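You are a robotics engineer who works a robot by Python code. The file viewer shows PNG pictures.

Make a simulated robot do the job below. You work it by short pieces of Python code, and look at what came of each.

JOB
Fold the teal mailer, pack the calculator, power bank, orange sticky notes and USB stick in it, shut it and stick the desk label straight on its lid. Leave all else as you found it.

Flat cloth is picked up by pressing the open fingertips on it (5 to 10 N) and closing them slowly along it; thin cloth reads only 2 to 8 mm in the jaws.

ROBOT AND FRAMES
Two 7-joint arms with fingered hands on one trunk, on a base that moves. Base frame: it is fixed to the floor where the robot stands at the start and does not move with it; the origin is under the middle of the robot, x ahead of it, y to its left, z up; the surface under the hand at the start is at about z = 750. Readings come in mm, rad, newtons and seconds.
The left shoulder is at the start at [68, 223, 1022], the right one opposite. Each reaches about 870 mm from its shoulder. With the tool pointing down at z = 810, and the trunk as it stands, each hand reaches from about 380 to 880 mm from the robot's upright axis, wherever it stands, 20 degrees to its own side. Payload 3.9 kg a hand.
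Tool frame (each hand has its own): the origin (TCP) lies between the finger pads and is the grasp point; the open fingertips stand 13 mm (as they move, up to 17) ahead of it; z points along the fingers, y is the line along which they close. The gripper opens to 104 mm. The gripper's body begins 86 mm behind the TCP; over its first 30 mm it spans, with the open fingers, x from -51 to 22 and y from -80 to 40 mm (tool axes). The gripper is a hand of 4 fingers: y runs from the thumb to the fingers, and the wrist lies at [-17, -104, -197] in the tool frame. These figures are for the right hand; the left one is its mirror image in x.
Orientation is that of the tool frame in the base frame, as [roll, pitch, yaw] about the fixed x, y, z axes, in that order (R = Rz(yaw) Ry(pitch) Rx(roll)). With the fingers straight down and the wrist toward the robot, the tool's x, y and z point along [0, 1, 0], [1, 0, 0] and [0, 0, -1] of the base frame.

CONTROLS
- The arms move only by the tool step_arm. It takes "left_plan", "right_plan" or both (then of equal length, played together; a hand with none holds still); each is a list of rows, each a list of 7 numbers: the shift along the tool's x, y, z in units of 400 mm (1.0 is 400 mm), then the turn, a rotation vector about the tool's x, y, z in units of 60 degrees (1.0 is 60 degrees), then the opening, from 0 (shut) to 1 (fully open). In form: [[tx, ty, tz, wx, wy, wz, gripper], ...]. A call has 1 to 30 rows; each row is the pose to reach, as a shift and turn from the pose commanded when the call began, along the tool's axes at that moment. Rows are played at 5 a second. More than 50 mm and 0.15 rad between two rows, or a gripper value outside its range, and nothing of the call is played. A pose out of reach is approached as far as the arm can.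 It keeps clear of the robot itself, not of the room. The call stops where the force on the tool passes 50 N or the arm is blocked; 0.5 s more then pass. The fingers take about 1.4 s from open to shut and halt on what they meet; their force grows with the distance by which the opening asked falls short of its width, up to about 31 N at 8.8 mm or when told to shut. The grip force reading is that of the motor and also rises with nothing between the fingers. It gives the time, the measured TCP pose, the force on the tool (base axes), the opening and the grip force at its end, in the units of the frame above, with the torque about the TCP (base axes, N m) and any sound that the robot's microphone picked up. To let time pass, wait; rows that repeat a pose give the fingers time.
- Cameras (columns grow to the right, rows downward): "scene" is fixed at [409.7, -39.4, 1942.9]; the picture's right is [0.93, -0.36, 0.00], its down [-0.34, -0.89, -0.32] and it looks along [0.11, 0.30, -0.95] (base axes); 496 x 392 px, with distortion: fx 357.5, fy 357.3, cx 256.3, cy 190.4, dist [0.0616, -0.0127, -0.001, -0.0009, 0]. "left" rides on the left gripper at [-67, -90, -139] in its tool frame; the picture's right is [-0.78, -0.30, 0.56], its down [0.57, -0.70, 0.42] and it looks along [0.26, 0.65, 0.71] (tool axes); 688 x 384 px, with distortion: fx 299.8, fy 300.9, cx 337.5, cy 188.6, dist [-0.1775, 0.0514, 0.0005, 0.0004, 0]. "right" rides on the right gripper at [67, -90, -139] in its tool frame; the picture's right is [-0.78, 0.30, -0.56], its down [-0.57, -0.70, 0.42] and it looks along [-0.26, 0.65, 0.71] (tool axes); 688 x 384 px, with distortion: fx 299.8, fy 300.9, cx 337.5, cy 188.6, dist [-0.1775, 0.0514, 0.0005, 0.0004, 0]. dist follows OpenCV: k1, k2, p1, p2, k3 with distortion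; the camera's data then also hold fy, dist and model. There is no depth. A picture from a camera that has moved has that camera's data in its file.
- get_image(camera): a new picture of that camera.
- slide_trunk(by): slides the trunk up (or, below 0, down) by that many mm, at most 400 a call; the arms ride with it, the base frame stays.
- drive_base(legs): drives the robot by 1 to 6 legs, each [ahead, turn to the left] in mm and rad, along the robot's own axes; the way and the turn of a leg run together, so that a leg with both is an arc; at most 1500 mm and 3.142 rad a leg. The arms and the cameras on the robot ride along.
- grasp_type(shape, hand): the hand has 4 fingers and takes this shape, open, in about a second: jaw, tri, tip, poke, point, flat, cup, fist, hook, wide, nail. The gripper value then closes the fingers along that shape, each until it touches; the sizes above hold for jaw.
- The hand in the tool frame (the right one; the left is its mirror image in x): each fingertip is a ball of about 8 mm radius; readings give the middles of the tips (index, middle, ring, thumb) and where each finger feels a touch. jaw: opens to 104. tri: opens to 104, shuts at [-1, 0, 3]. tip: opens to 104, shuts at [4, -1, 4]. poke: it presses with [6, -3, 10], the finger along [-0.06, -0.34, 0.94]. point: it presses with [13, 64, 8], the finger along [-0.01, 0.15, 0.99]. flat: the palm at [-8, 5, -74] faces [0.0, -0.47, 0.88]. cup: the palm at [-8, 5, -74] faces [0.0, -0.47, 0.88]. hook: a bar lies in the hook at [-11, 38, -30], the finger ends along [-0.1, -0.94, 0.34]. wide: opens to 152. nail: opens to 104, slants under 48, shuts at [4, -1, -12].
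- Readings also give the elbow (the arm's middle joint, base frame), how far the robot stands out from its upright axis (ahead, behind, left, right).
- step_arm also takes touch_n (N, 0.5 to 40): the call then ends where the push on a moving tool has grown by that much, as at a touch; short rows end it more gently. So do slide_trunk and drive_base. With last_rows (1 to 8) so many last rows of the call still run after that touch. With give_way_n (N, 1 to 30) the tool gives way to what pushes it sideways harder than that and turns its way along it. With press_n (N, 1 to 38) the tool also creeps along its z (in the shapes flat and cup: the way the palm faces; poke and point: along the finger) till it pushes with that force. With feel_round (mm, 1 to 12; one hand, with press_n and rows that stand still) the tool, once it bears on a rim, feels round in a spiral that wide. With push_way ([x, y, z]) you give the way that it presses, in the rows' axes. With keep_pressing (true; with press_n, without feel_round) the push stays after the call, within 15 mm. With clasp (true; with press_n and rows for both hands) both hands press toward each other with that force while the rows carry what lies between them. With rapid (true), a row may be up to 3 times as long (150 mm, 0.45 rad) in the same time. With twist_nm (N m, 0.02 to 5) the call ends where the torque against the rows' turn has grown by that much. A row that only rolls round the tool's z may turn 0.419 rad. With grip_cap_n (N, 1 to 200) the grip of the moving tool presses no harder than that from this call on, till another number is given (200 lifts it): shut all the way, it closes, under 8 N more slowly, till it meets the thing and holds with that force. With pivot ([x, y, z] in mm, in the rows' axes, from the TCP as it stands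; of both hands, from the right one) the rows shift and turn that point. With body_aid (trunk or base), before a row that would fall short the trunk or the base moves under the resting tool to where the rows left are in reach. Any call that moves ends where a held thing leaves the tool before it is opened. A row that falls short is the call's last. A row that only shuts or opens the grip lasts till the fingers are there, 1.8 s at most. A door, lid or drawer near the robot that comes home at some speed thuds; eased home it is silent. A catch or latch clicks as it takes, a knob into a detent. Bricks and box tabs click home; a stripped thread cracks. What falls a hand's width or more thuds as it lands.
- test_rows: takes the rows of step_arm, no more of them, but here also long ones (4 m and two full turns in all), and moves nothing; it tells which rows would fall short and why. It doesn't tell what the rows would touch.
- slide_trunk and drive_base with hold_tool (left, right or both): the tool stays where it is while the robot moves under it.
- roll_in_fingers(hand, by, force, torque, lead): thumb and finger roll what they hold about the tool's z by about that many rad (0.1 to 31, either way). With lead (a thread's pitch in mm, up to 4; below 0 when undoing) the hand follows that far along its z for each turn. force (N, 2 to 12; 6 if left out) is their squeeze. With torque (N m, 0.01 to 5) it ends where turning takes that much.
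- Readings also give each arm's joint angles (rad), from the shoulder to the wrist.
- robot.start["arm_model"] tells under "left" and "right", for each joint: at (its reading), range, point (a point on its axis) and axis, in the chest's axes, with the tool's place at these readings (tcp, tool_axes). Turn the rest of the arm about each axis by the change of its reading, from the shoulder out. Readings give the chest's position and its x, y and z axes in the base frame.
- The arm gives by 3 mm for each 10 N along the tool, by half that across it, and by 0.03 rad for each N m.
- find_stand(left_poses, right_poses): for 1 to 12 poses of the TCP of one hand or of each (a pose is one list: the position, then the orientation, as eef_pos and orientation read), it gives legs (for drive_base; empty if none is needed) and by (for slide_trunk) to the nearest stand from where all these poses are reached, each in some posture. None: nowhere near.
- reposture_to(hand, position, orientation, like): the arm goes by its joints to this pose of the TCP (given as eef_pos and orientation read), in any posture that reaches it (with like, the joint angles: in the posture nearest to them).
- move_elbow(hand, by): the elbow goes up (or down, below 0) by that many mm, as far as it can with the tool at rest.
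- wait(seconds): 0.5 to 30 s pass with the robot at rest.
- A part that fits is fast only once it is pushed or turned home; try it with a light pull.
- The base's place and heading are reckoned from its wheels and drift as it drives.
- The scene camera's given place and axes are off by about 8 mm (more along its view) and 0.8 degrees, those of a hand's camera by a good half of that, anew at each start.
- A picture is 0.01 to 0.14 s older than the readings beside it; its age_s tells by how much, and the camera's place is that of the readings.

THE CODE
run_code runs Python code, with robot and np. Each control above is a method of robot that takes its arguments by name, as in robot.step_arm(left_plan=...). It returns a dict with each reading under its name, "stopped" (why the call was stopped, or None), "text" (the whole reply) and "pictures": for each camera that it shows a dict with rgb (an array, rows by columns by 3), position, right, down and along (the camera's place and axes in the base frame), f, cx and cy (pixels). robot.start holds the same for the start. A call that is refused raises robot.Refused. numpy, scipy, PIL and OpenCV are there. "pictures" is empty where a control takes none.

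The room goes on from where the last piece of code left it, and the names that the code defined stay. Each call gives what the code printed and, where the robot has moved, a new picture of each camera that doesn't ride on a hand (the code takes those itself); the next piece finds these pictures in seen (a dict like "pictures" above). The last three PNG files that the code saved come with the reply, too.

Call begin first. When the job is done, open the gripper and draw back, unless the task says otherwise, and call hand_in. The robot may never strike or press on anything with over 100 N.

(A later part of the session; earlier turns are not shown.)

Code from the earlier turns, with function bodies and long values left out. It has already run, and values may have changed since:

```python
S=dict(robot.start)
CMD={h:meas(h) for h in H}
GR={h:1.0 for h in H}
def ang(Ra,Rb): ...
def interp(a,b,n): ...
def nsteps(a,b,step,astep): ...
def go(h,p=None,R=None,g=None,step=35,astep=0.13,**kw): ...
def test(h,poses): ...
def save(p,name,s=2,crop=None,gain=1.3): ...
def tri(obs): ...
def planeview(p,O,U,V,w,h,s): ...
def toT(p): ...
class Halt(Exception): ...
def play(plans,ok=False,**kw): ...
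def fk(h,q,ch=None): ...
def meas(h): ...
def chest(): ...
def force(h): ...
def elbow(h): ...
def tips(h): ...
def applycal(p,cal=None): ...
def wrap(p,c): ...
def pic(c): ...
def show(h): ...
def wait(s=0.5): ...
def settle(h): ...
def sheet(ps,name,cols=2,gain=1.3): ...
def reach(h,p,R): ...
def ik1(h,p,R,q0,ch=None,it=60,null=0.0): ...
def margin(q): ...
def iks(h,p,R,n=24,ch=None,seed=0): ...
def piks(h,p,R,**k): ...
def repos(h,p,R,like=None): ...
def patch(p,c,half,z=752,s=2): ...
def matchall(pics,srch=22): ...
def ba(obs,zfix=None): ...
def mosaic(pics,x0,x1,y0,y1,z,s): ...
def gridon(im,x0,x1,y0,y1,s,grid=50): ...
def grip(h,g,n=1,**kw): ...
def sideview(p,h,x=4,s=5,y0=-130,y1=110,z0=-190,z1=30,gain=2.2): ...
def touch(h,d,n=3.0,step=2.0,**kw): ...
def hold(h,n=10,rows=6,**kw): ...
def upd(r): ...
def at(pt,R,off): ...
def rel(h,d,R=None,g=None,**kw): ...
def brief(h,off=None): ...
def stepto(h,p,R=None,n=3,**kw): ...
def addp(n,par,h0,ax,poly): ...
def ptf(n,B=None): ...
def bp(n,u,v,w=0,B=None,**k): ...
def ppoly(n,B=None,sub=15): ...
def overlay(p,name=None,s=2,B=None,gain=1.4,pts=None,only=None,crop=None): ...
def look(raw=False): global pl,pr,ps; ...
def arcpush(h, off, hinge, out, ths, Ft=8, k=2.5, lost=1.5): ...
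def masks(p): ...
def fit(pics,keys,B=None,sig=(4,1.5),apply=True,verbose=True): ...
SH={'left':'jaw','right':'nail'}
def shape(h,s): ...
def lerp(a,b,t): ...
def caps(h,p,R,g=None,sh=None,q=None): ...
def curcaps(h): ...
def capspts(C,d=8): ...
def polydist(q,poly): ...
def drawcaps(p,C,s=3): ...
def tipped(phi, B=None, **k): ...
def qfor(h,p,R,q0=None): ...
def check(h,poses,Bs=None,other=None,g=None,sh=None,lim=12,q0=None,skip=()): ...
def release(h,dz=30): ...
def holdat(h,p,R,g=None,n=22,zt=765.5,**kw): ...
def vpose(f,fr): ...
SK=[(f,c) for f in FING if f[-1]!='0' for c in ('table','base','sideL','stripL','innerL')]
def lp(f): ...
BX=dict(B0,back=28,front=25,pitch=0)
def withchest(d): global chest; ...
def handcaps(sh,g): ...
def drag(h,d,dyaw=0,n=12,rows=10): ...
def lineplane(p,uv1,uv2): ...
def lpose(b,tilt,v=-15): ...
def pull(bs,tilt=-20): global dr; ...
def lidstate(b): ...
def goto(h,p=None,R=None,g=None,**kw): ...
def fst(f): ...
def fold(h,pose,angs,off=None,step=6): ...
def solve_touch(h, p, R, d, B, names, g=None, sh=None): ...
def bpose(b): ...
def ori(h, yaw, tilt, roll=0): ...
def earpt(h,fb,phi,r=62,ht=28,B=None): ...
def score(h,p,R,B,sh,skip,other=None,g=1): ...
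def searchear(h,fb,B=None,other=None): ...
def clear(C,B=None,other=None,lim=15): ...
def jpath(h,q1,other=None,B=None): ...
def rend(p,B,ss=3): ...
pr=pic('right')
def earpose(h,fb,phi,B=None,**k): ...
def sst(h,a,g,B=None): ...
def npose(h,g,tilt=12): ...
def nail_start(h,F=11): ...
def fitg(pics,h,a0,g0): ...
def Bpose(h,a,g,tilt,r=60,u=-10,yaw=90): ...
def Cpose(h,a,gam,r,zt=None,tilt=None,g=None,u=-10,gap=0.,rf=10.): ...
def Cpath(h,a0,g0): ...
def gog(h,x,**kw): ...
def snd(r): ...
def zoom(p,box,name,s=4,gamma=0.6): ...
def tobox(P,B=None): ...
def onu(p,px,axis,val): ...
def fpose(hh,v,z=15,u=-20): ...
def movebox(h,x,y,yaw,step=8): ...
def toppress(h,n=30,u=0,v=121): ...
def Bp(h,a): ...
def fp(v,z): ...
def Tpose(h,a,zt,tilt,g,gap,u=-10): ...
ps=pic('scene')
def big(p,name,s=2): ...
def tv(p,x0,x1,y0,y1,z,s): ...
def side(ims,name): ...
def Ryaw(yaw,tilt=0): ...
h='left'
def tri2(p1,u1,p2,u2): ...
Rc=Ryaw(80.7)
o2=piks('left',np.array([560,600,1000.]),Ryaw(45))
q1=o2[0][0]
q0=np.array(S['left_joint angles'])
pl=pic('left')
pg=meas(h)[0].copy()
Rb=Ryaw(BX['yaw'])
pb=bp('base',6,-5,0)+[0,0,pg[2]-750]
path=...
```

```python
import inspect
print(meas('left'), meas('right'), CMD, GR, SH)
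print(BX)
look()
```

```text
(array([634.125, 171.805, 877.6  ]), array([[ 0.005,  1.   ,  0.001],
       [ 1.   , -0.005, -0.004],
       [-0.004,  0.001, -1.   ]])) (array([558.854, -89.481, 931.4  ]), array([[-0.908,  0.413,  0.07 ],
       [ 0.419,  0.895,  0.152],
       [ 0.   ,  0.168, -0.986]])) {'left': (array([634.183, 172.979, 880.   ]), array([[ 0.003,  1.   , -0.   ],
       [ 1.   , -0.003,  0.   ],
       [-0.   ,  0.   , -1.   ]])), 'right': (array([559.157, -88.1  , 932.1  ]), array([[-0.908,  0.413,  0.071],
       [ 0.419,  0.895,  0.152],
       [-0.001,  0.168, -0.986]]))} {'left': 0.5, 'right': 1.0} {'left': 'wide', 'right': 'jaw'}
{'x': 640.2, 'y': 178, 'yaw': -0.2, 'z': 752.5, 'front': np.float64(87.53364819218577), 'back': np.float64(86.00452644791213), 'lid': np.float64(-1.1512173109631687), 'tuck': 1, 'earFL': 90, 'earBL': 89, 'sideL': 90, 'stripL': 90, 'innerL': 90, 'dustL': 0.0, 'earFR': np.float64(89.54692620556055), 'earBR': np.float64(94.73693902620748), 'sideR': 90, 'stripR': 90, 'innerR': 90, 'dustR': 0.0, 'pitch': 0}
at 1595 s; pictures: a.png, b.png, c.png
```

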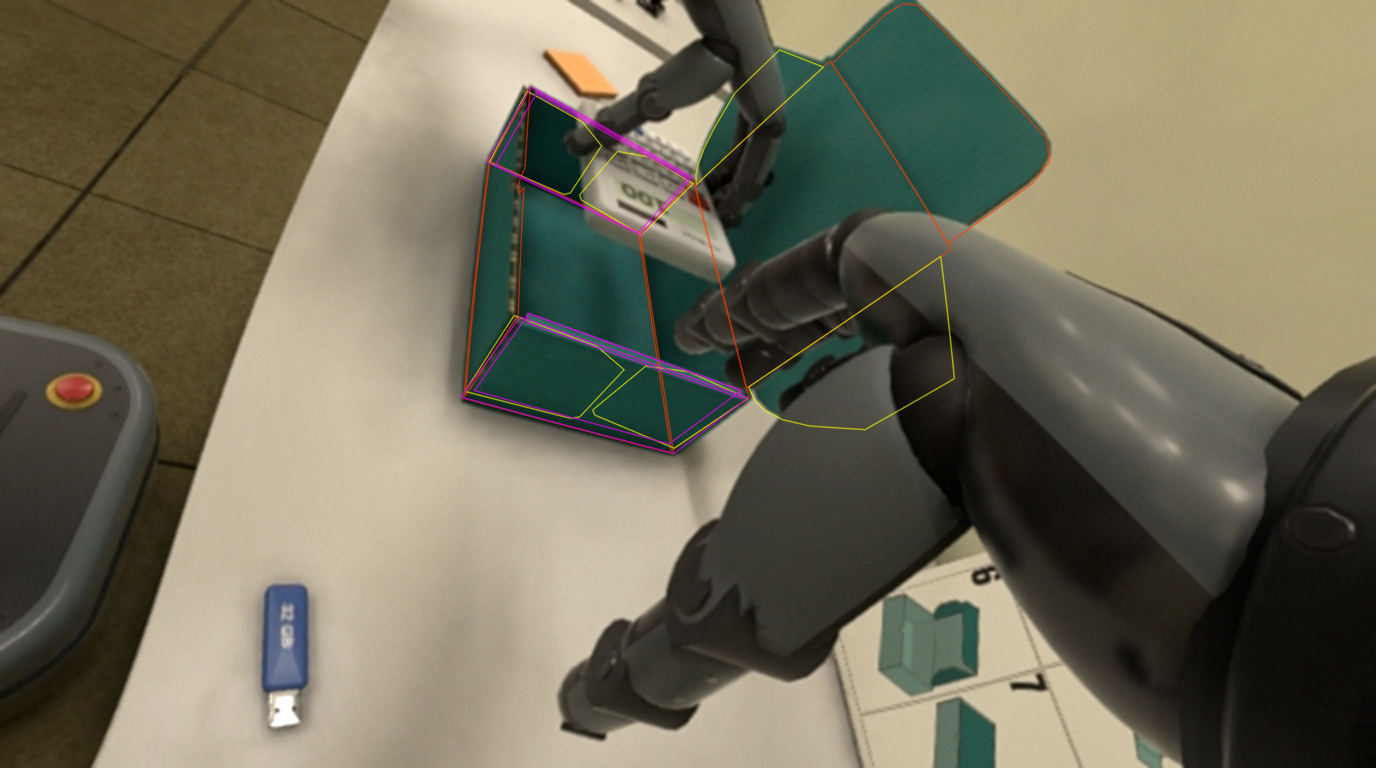

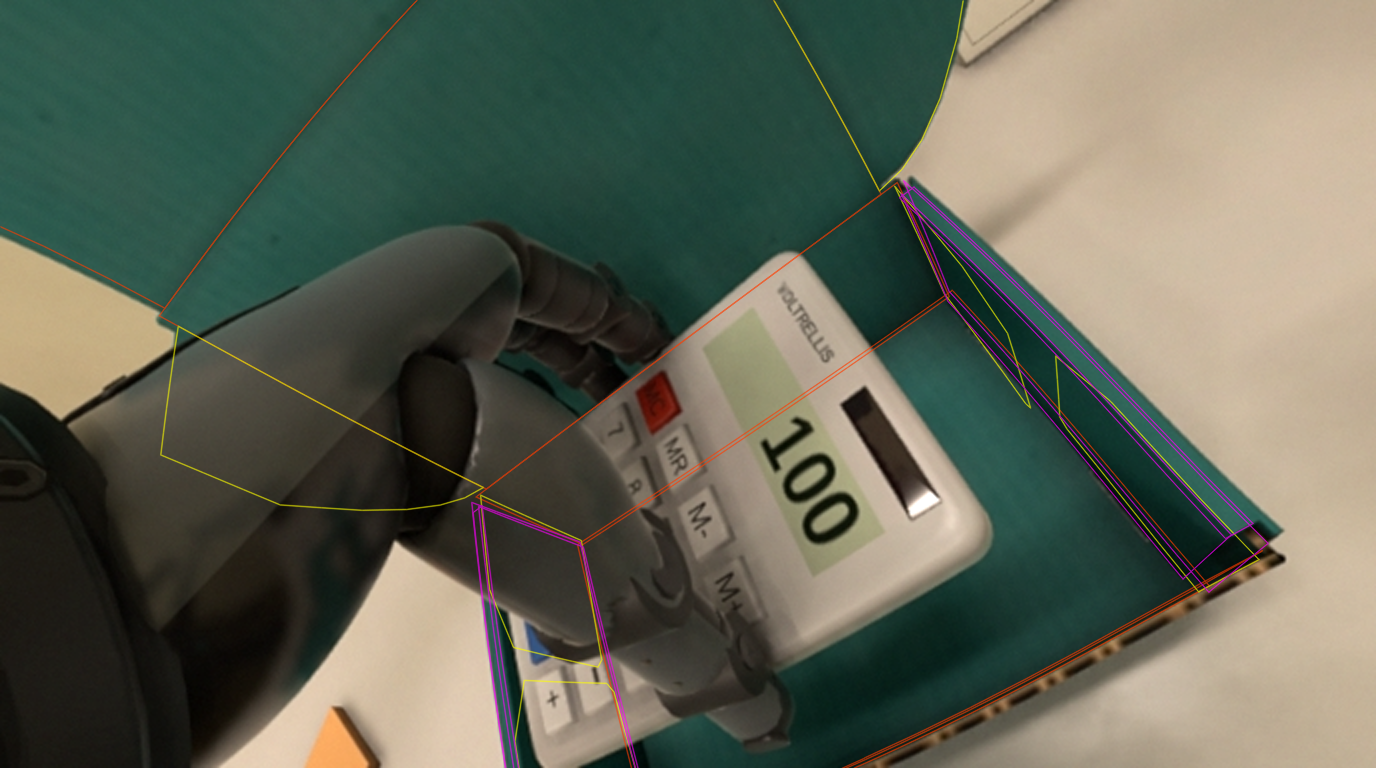

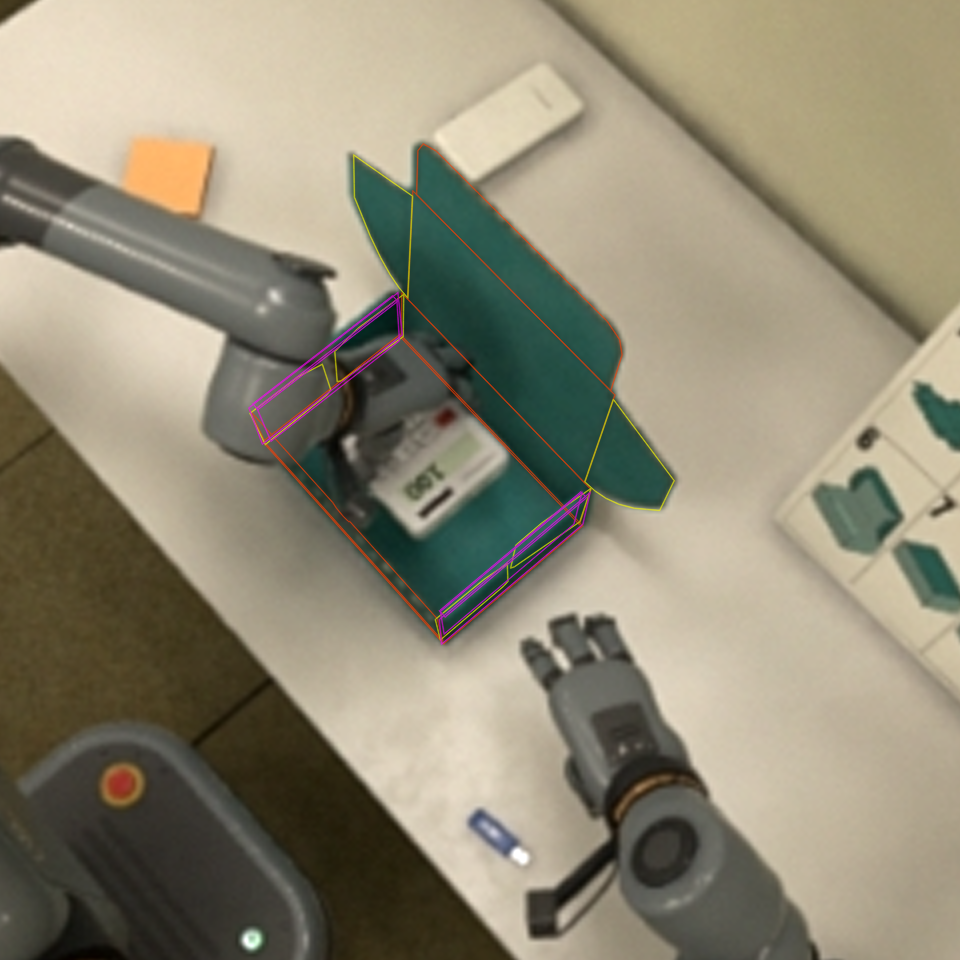

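```python
print(Rb, pb)
r=go('left',np.array([638,173,850.]),Rb,step=15)
print(meas('left')[0],force('left'))
r=touch('left',np.array([0,0,-50.]),n=3.0,step=4.0)
print(r['stopped'],meas('left')[0],force('left'))
look(True)
```

```text
[[ 0.003  1.     0.   ]
 [ 1.    -0.003  0.   ]
 [ 0.     0.    -1.   ]] [646.183 172.979 765.1  ]
left t 1598.2 pos [635.  172.2 850. ] err [-3.  -0.8  0. ] aerr 0.005 F [ 0.3 -1.4 -1. ] w 98.1 gf 19.8 elb [ 436.  519. 1040.]
[635.026 172.215 850.   ] [ 0.329 -1.404 -1.   ]
left t 1601.4 pos [635.5 172.4 797.9] err [-2.5 -0.6 -2.1] aerr 0.005 F [ 0.6  0.1 -1.4] w 98.4 gf 20.1 elb [ 438.  520. 1019.]
None [635.506 172.356 797.9  ] [ 0.573  0.106 -1.4  ]
at 1602 s; pictures: scene, a.png, b.png, c.png
```

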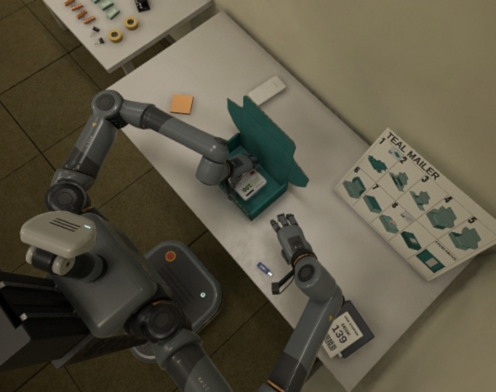

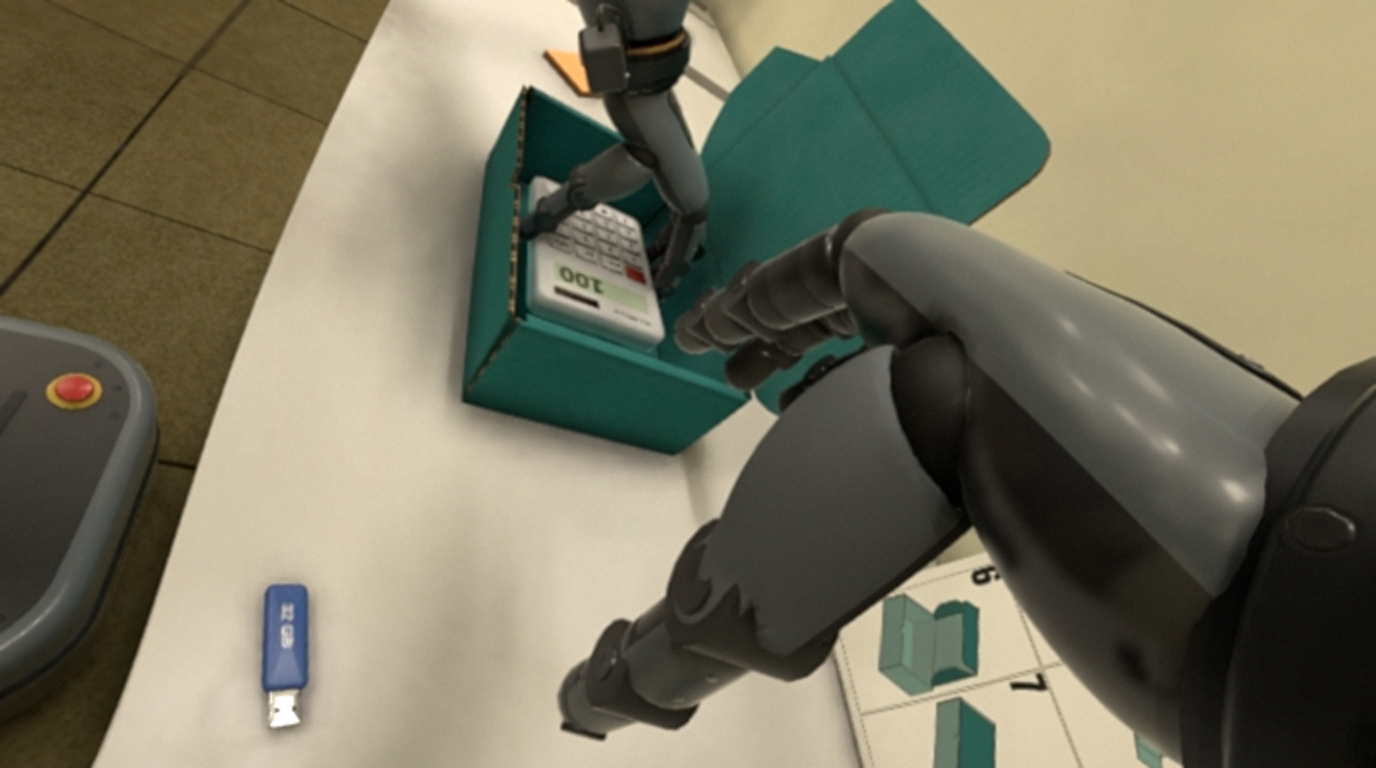

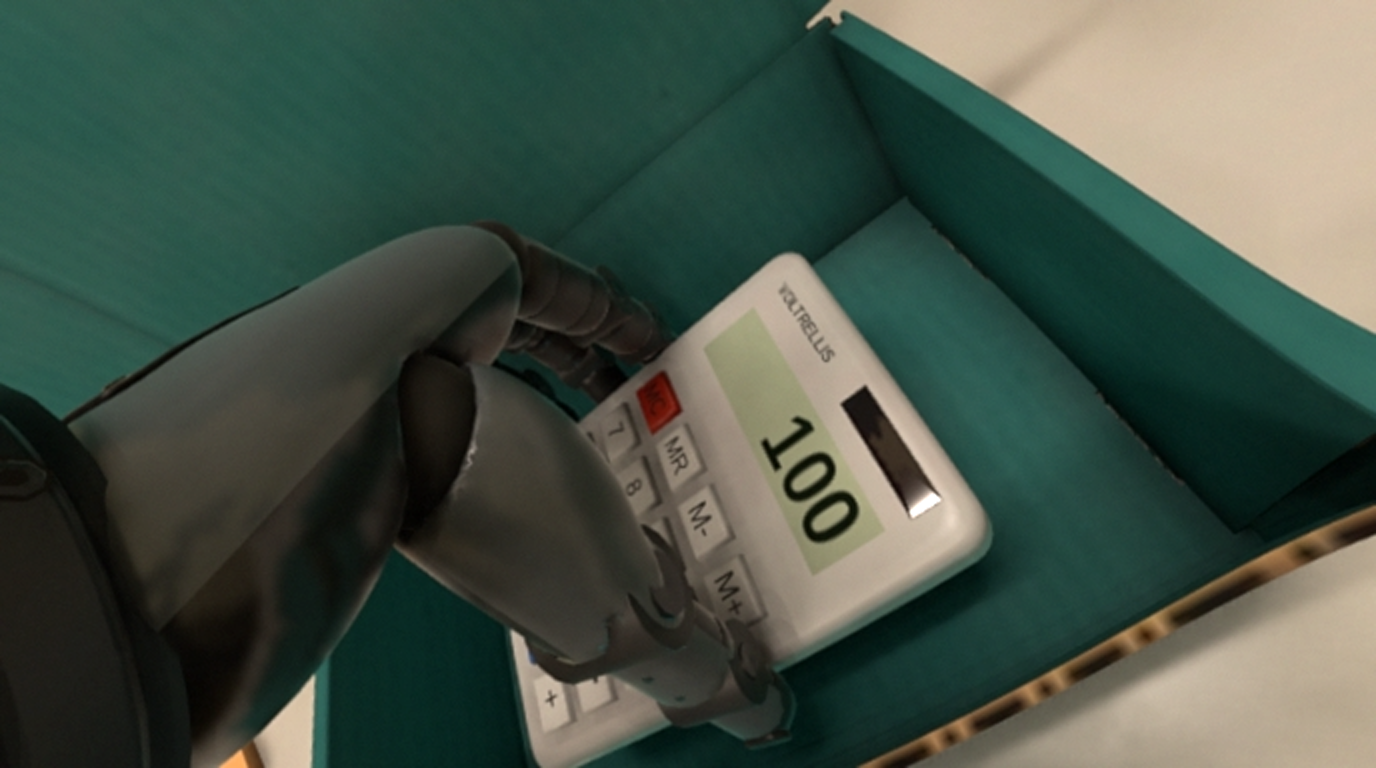

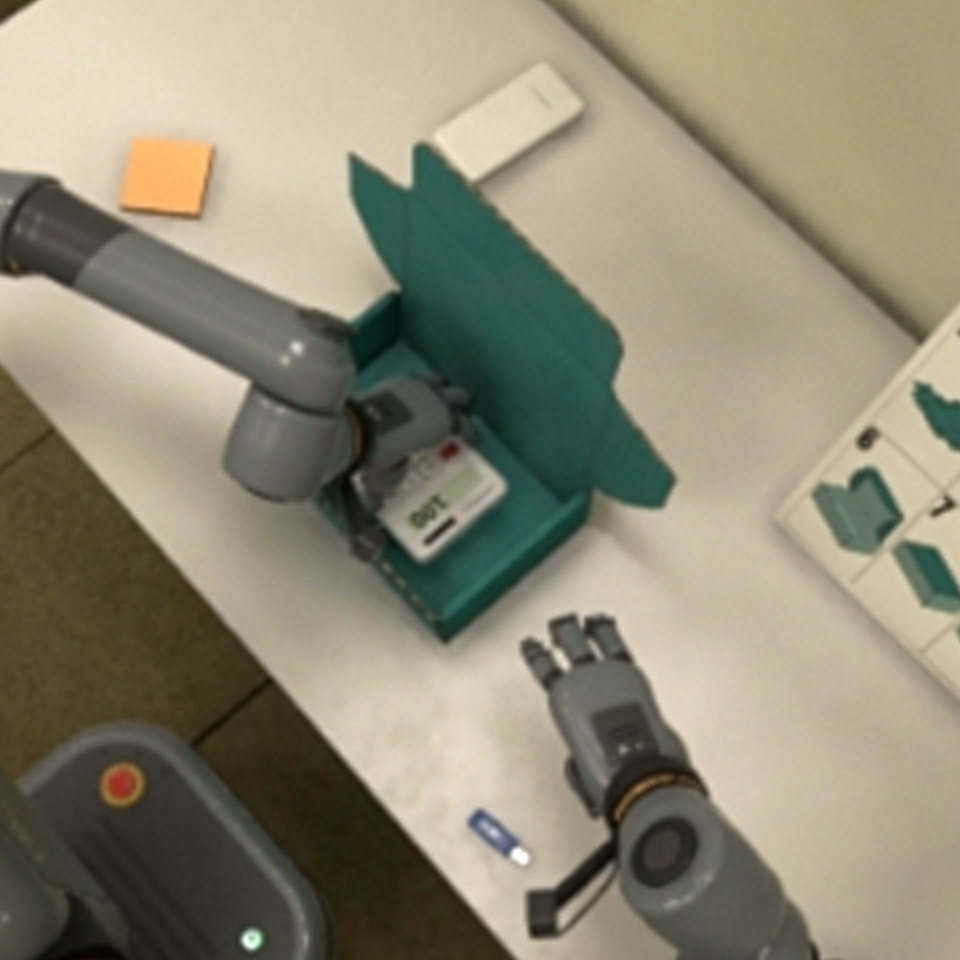

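```python
r=go('left',np.array([641,174,790.]),Rb,step=6)
r=touch('left',np.array([0,0,-32.]),n=3.0,step=2.0)
print(r['stopped'],meas('left')[0],force('left'))
look(True)
```

```text
left t 1604.8 pos [637.8 173.7 790.1] err [-3.2 -0.3  0.1] aerr 0.005 F [ 0.8 -0.6 -0.6] w 98.2 gf 20.4 elb [ 439.  521. 1017.]
STOPPED: stopped in row 13 (left hand): the force on the tool changed by as much as was asked; the commanded pose now lies on the row's line, as far along as the tool got
left t 1608.1 pos [638.  173.7 768.3] err [0. 0. 0.] aerr 0.000 F [ 0.3 -0.1  0.5] w 97.3 gf 19.7 elb [ 440.  517. 1005.]
stopped in row 13 (left hand): the force on the tool changed by as much as was asked; the commanded pose now lies on the row's line, as far along as the tool got [638.021 173.658 768.3  ] [ 0.281 -0.105  0.5  ]
at 1609 s; pictures: scene, a.png, b.png, c.png
```

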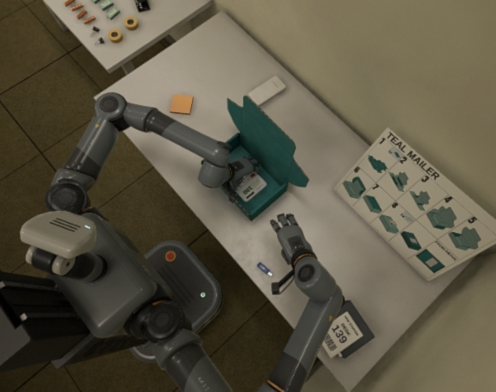

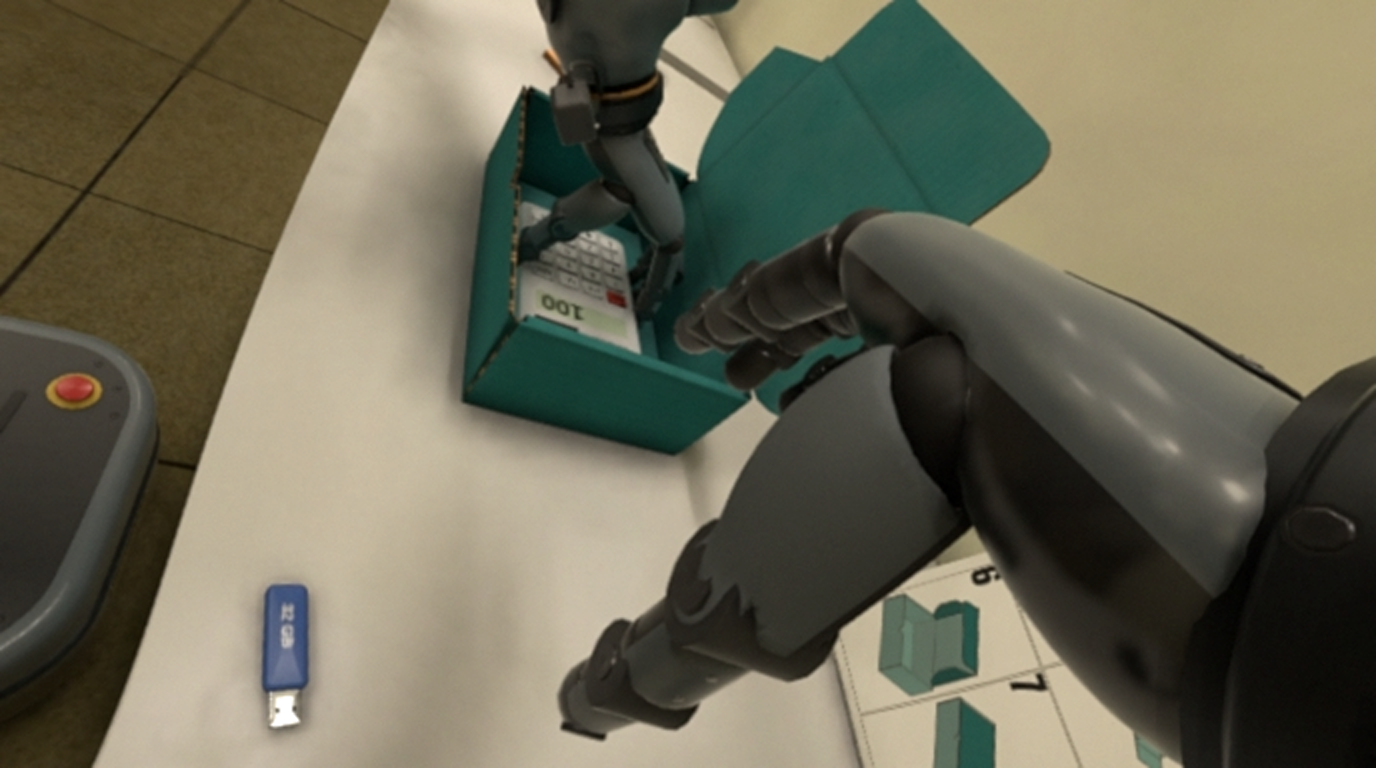

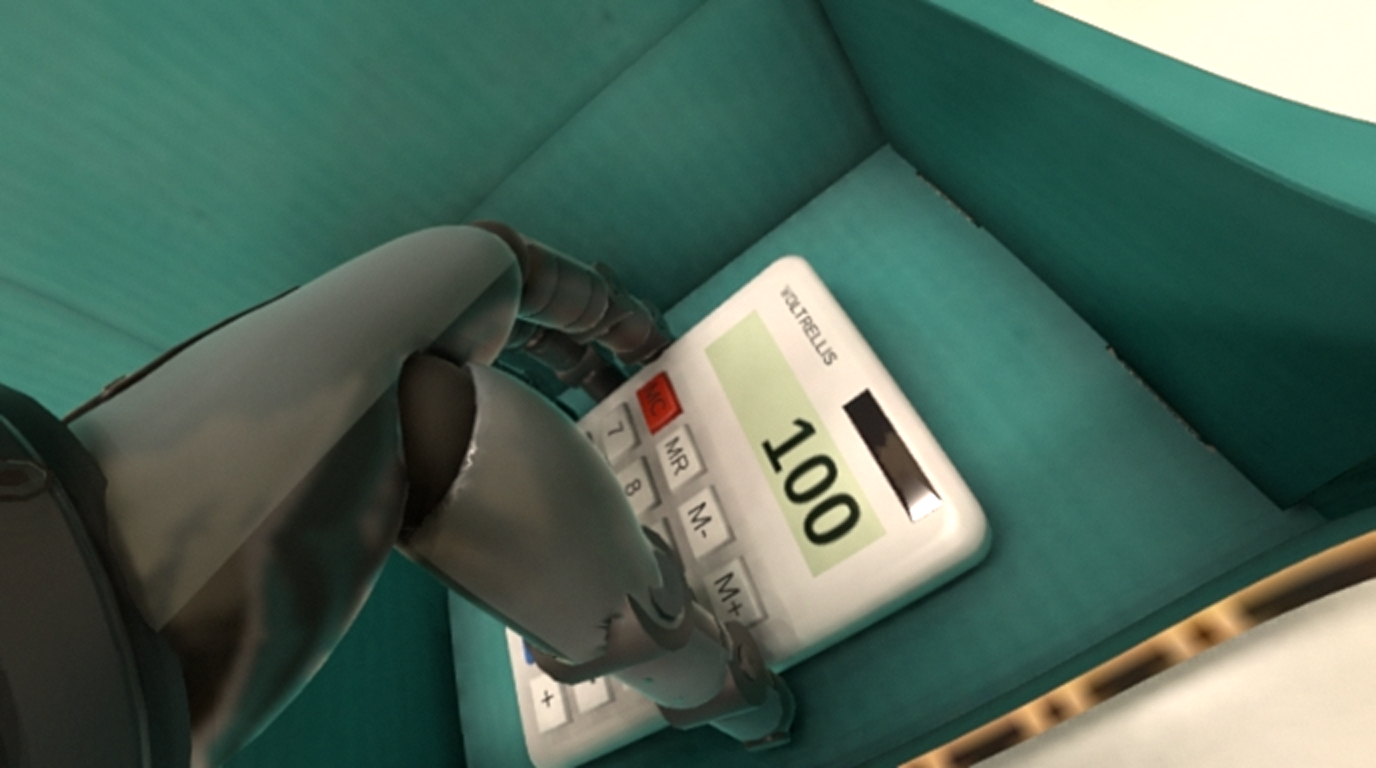

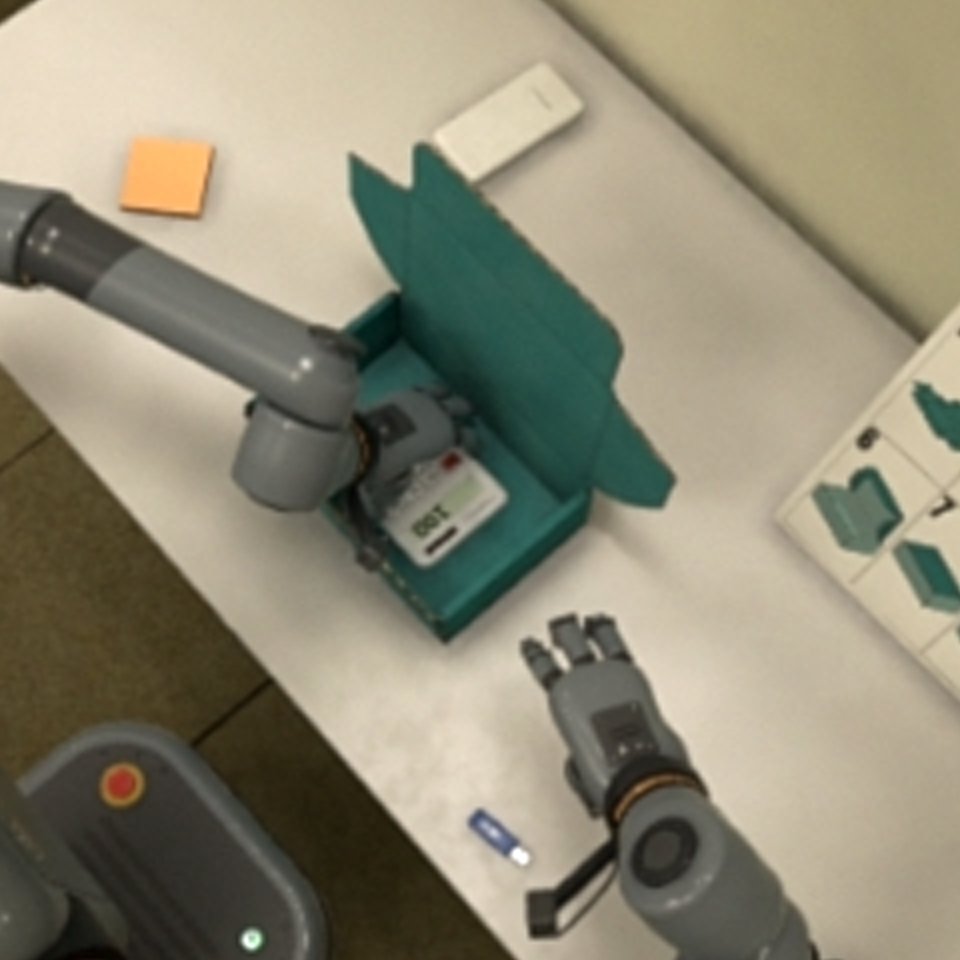

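```python
p=meas('left')[0]
r=go('left',np.array([640,174,766.]),Rb,step=2)
print(force('left'))
r=grip('left',0.72,3)
print(meas('left')[0],force('left'),r.get('left_opening'), [k for k in r.keys()])
pl=pic('left'); big(pl,'a.png')
```

```text
left t 1611.6 pos [640.  175.  768.5] err [0.  1.  2.5] aerr 0.005 F [-1.1 -0.9  4.4] w 93.7 gf 20.3 elb [ 437.  521. 1008.]
[-1.076 -0.879  4.4  ]
left t 1614.0 pos [640.3 175.2 768.6] err [0.3 1.2 2.6] aerr 0.008 F [-0.6 -0.7  0.6] w 108.0 gf 0.2 elb [ 437.  521. 1008.]
[640.29  175.158 768.6  ] [-0.596 -0.738  0.6  ] None ['stopped', 'text', 't', 'left_eef_pos', 'left_orientation', 'left_wrist_force', 'left_mean force', 'left_ft_torque', 'left_grip_width', 'left_gripper_force', 'left_shape', 'left_fingertips', 'left_joint angles', 'left_elbow', 'right_eef_pos', 'right_orientation', 'right_wrist_force', 'right_mean force', 'right_ft_torque', 'right_grip_width', 'right_gripper_force', 'right_shape', 'right_fingertips', 'right_joint angles', 'right_elbow', "left joints allow a turn about the tool's z of", 'trunk travel left (down, up)', 'robot x, y, heading', 'stands out', 'chest position', 'chest axes', 'stops so far', 'pictures']
at 1614 s; pictures: scene, a.png
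```

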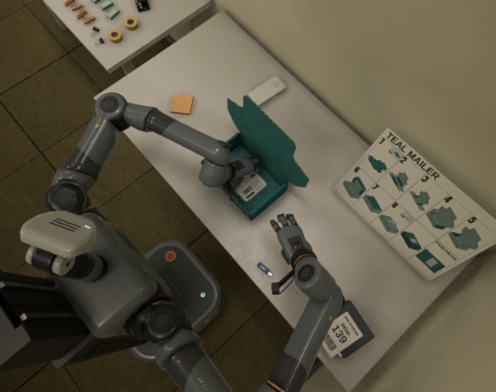

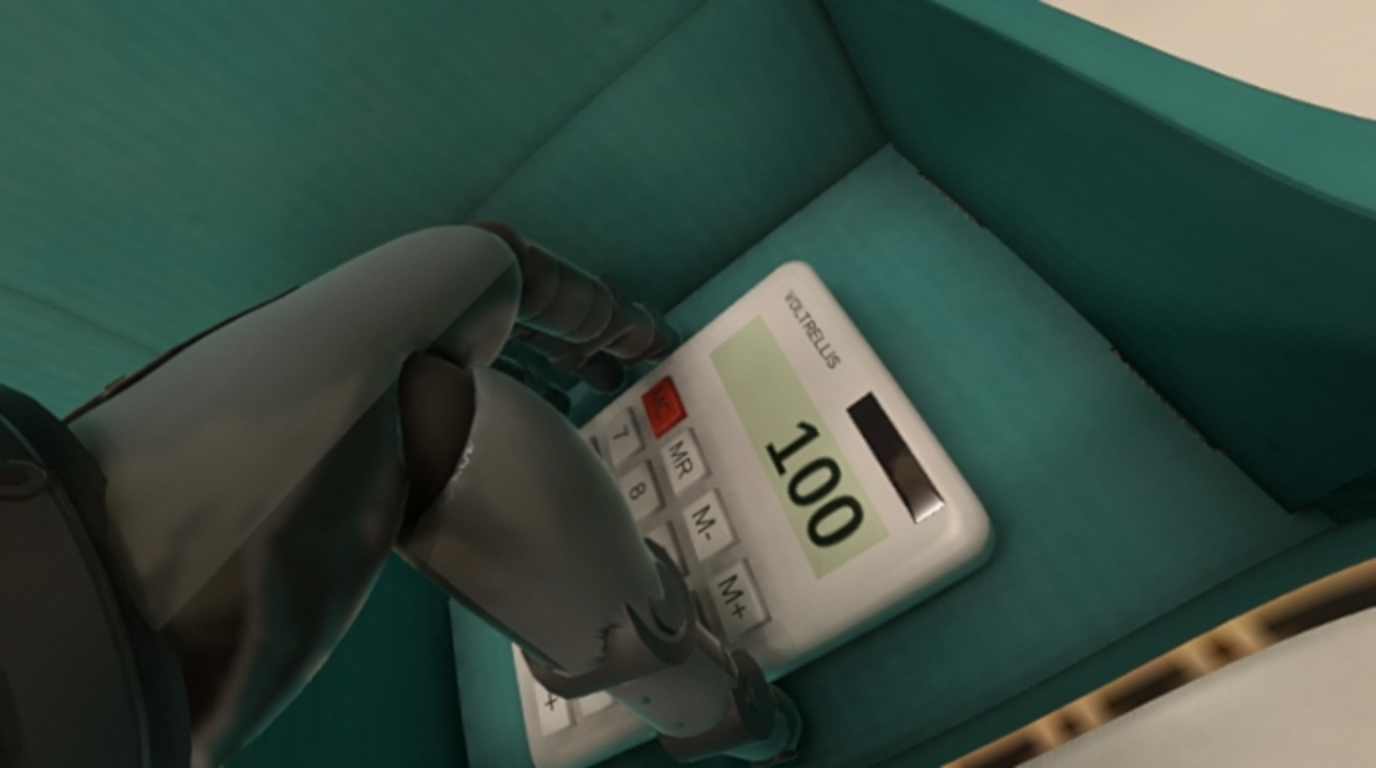

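```python
r=go('left',np.array([639,174,800.]),Rb,step=8)
r=go('left',np.array([634,174,900.]),Rb,step=20)
look()
```

```text
left t 1617.7 pos [639.8 173.8 798.5] err [ 0.8 -0.2 -1.5] aerr 0.006 F [-0.   0.9  0.2] w 107.6 gf 0.0 elb [ 439.  518. 1018.]
left t 1619.3 pos [635.7 175.3 899.6] err [ 1.7  1.3 -0.4] aerr 0.006 F [ 0.2 -0.3 -0.1] w 108.4 gf 0.1 elb [ 430.  518. 1057.]
at 1620 s; pictures: scene, a.png, b.png, c.png
```

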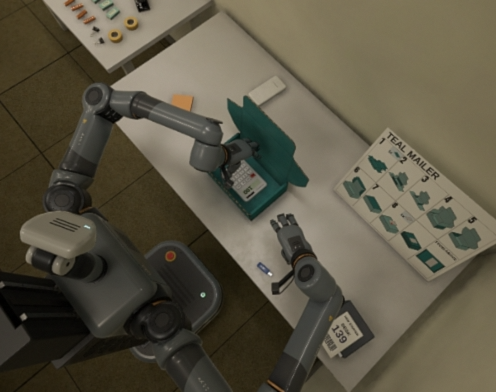

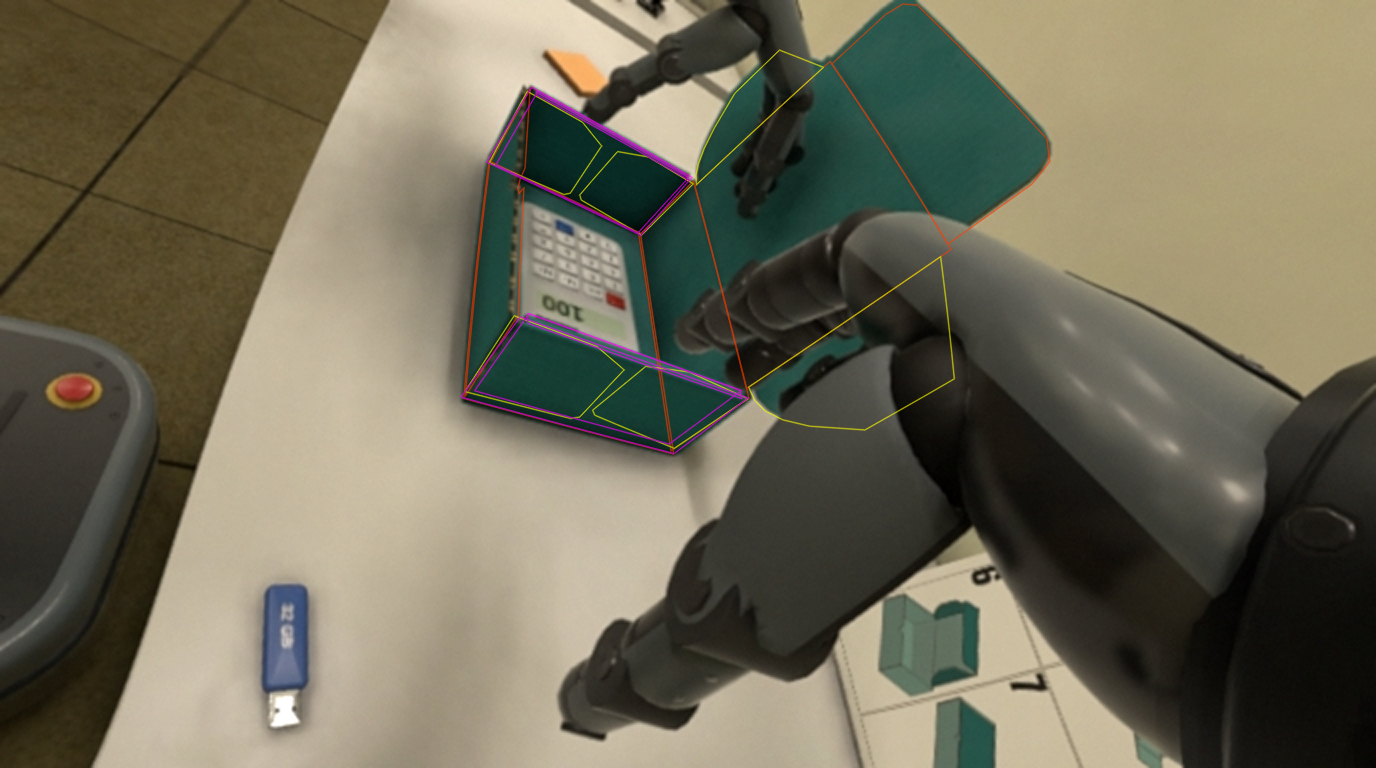

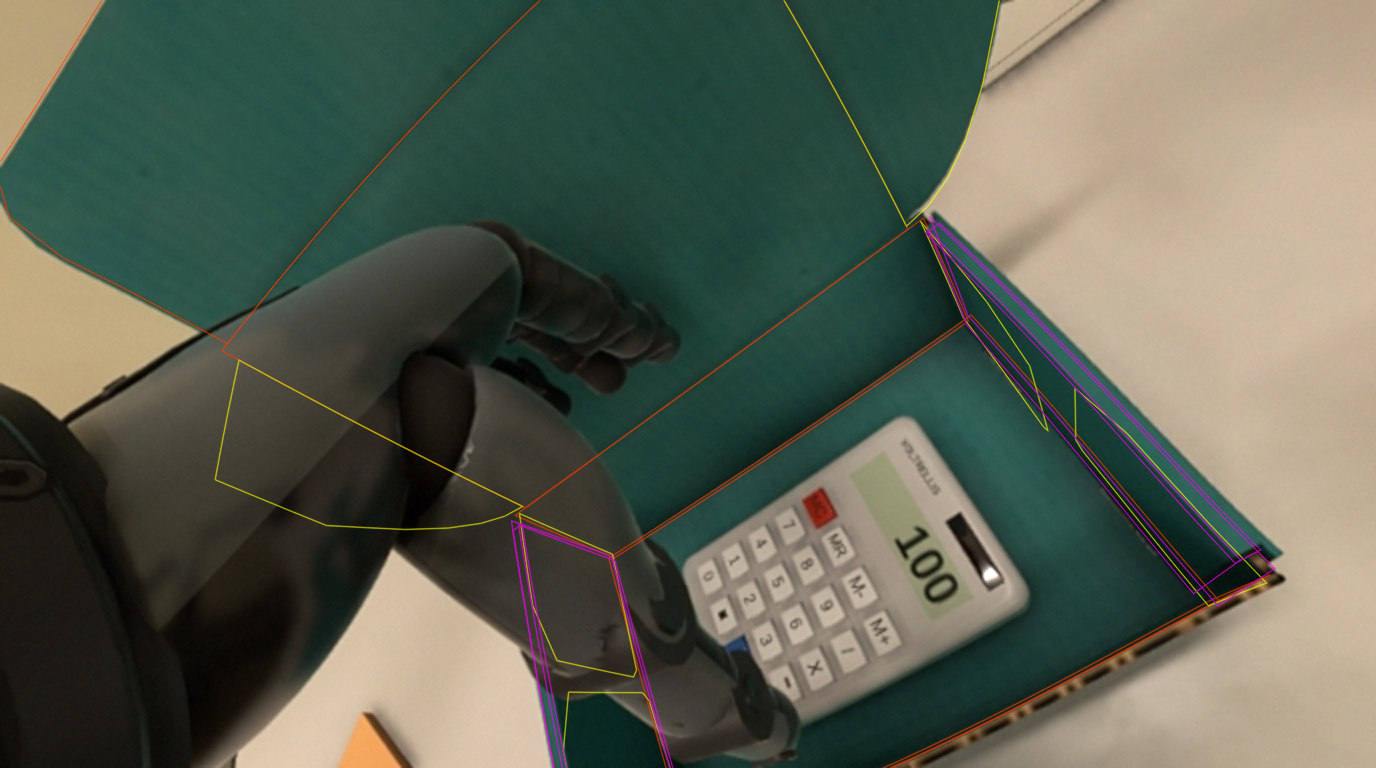

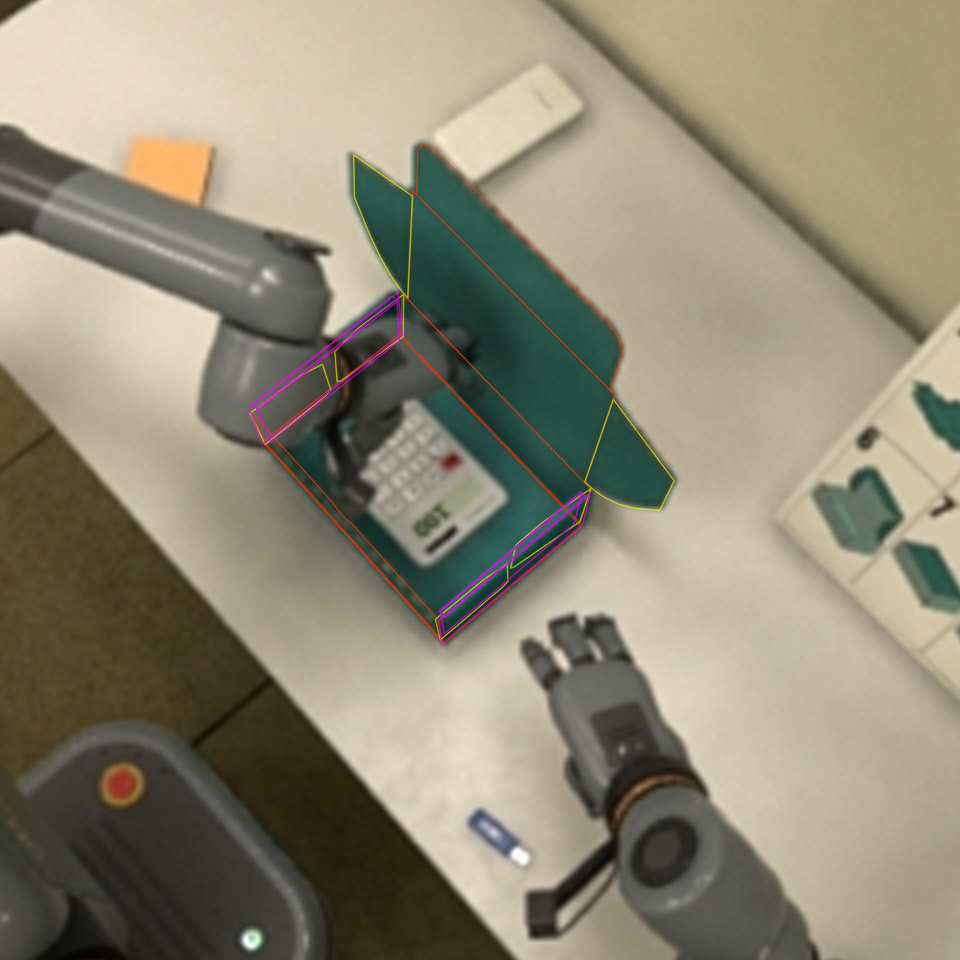

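```python
a=tv(pl,540,740,40,320,768,4); b=tv(pr,540,740,40,320,768,4); c=tv(ps,540,740,40,320,768,4)
side([a,b],'a.png')
print(S['robot x, y, heading'],S['chest position'],S['left_joint angles'])
for yaw in [-4.3]:
  for z in [762.6,800,880]:
    print(z,piks('left',np.array([948,397,z]),Ryaw(yaw)))
for yaw in [85.7,-94.3]:
    print(yaw,piks('left',np.array([948,397,765.]),Ryaw(yaw)))
```

```text
[44.5, 174.9, 0.376] [38.7, 180.7, 981.6] [1.576, 0.944, -1.094, 1.806, -1.936, 1.504, -1.974]
762.6 []
800 []
880 []
85.7 []
-94.3 []
at 1620 s; pictures: none, as the robot has not moved
```

```python
print(type(a))
import PIL.Image as I
def sv(im,n):
    (im if hasattr(im,'save') else I.fromarray(np.asarray(im).astype('uint8'))).save(n)
side([a,b],'tv.png')
import os; print(os.getcwd(), os.listdir('.'))
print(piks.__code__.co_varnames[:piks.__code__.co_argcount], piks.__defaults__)
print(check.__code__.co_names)
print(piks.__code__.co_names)
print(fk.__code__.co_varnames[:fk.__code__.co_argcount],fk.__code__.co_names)
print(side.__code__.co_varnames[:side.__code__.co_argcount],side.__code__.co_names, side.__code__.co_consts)
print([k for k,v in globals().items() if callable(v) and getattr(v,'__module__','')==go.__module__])
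```

```text
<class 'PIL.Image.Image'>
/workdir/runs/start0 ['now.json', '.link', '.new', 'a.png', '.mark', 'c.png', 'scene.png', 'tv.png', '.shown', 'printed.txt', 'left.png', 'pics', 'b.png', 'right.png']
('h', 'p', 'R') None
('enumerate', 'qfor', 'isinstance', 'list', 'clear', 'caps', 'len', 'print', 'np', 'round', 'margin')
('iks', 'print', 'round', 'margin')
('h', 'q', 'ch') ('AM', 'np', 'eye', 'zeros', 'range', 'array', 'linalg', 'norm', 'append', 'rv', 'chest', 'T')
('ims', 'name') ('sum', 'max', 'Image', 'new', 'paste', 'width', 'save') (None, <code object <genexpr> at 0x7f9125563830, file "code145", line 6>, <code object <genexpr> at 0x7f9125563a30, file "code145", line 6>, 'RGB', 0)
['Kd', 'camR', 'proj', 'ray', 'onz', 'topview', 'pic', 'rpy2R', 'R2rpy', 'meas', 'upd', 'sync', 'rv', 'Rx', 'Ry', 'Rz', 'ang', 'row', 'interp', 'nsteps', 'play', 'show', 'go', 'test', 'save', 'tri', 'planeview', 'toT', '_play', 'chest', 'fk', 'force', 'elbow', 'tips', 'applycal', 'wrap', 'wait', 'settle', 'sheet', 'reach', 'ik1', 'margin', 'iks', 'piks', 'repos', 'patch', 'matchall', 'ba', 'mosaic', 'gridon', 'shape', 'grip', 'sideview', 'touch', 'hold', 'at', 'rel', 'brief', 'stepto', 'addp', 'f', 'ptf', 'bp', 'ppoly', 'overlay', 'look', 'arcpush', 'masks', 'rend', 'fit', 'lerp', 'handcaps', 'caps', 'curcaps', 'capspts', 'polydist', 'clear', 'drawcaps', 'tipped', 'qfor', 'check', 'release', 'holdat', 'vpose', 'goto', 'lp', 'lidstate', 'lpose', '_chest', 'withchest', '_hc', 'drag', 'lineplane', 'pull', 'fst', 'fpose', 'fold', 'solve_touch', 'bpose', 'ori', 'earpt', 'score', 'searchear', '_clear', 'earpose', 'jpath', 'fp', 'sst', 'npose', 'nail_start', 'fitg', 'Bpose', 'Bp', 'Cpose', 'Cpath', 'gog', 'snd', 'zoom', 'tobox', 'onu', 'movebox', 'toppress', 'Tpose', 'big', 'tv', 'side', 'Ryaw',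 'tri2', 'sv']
at 1620 s; pictures: none, as the robot has not moved
```

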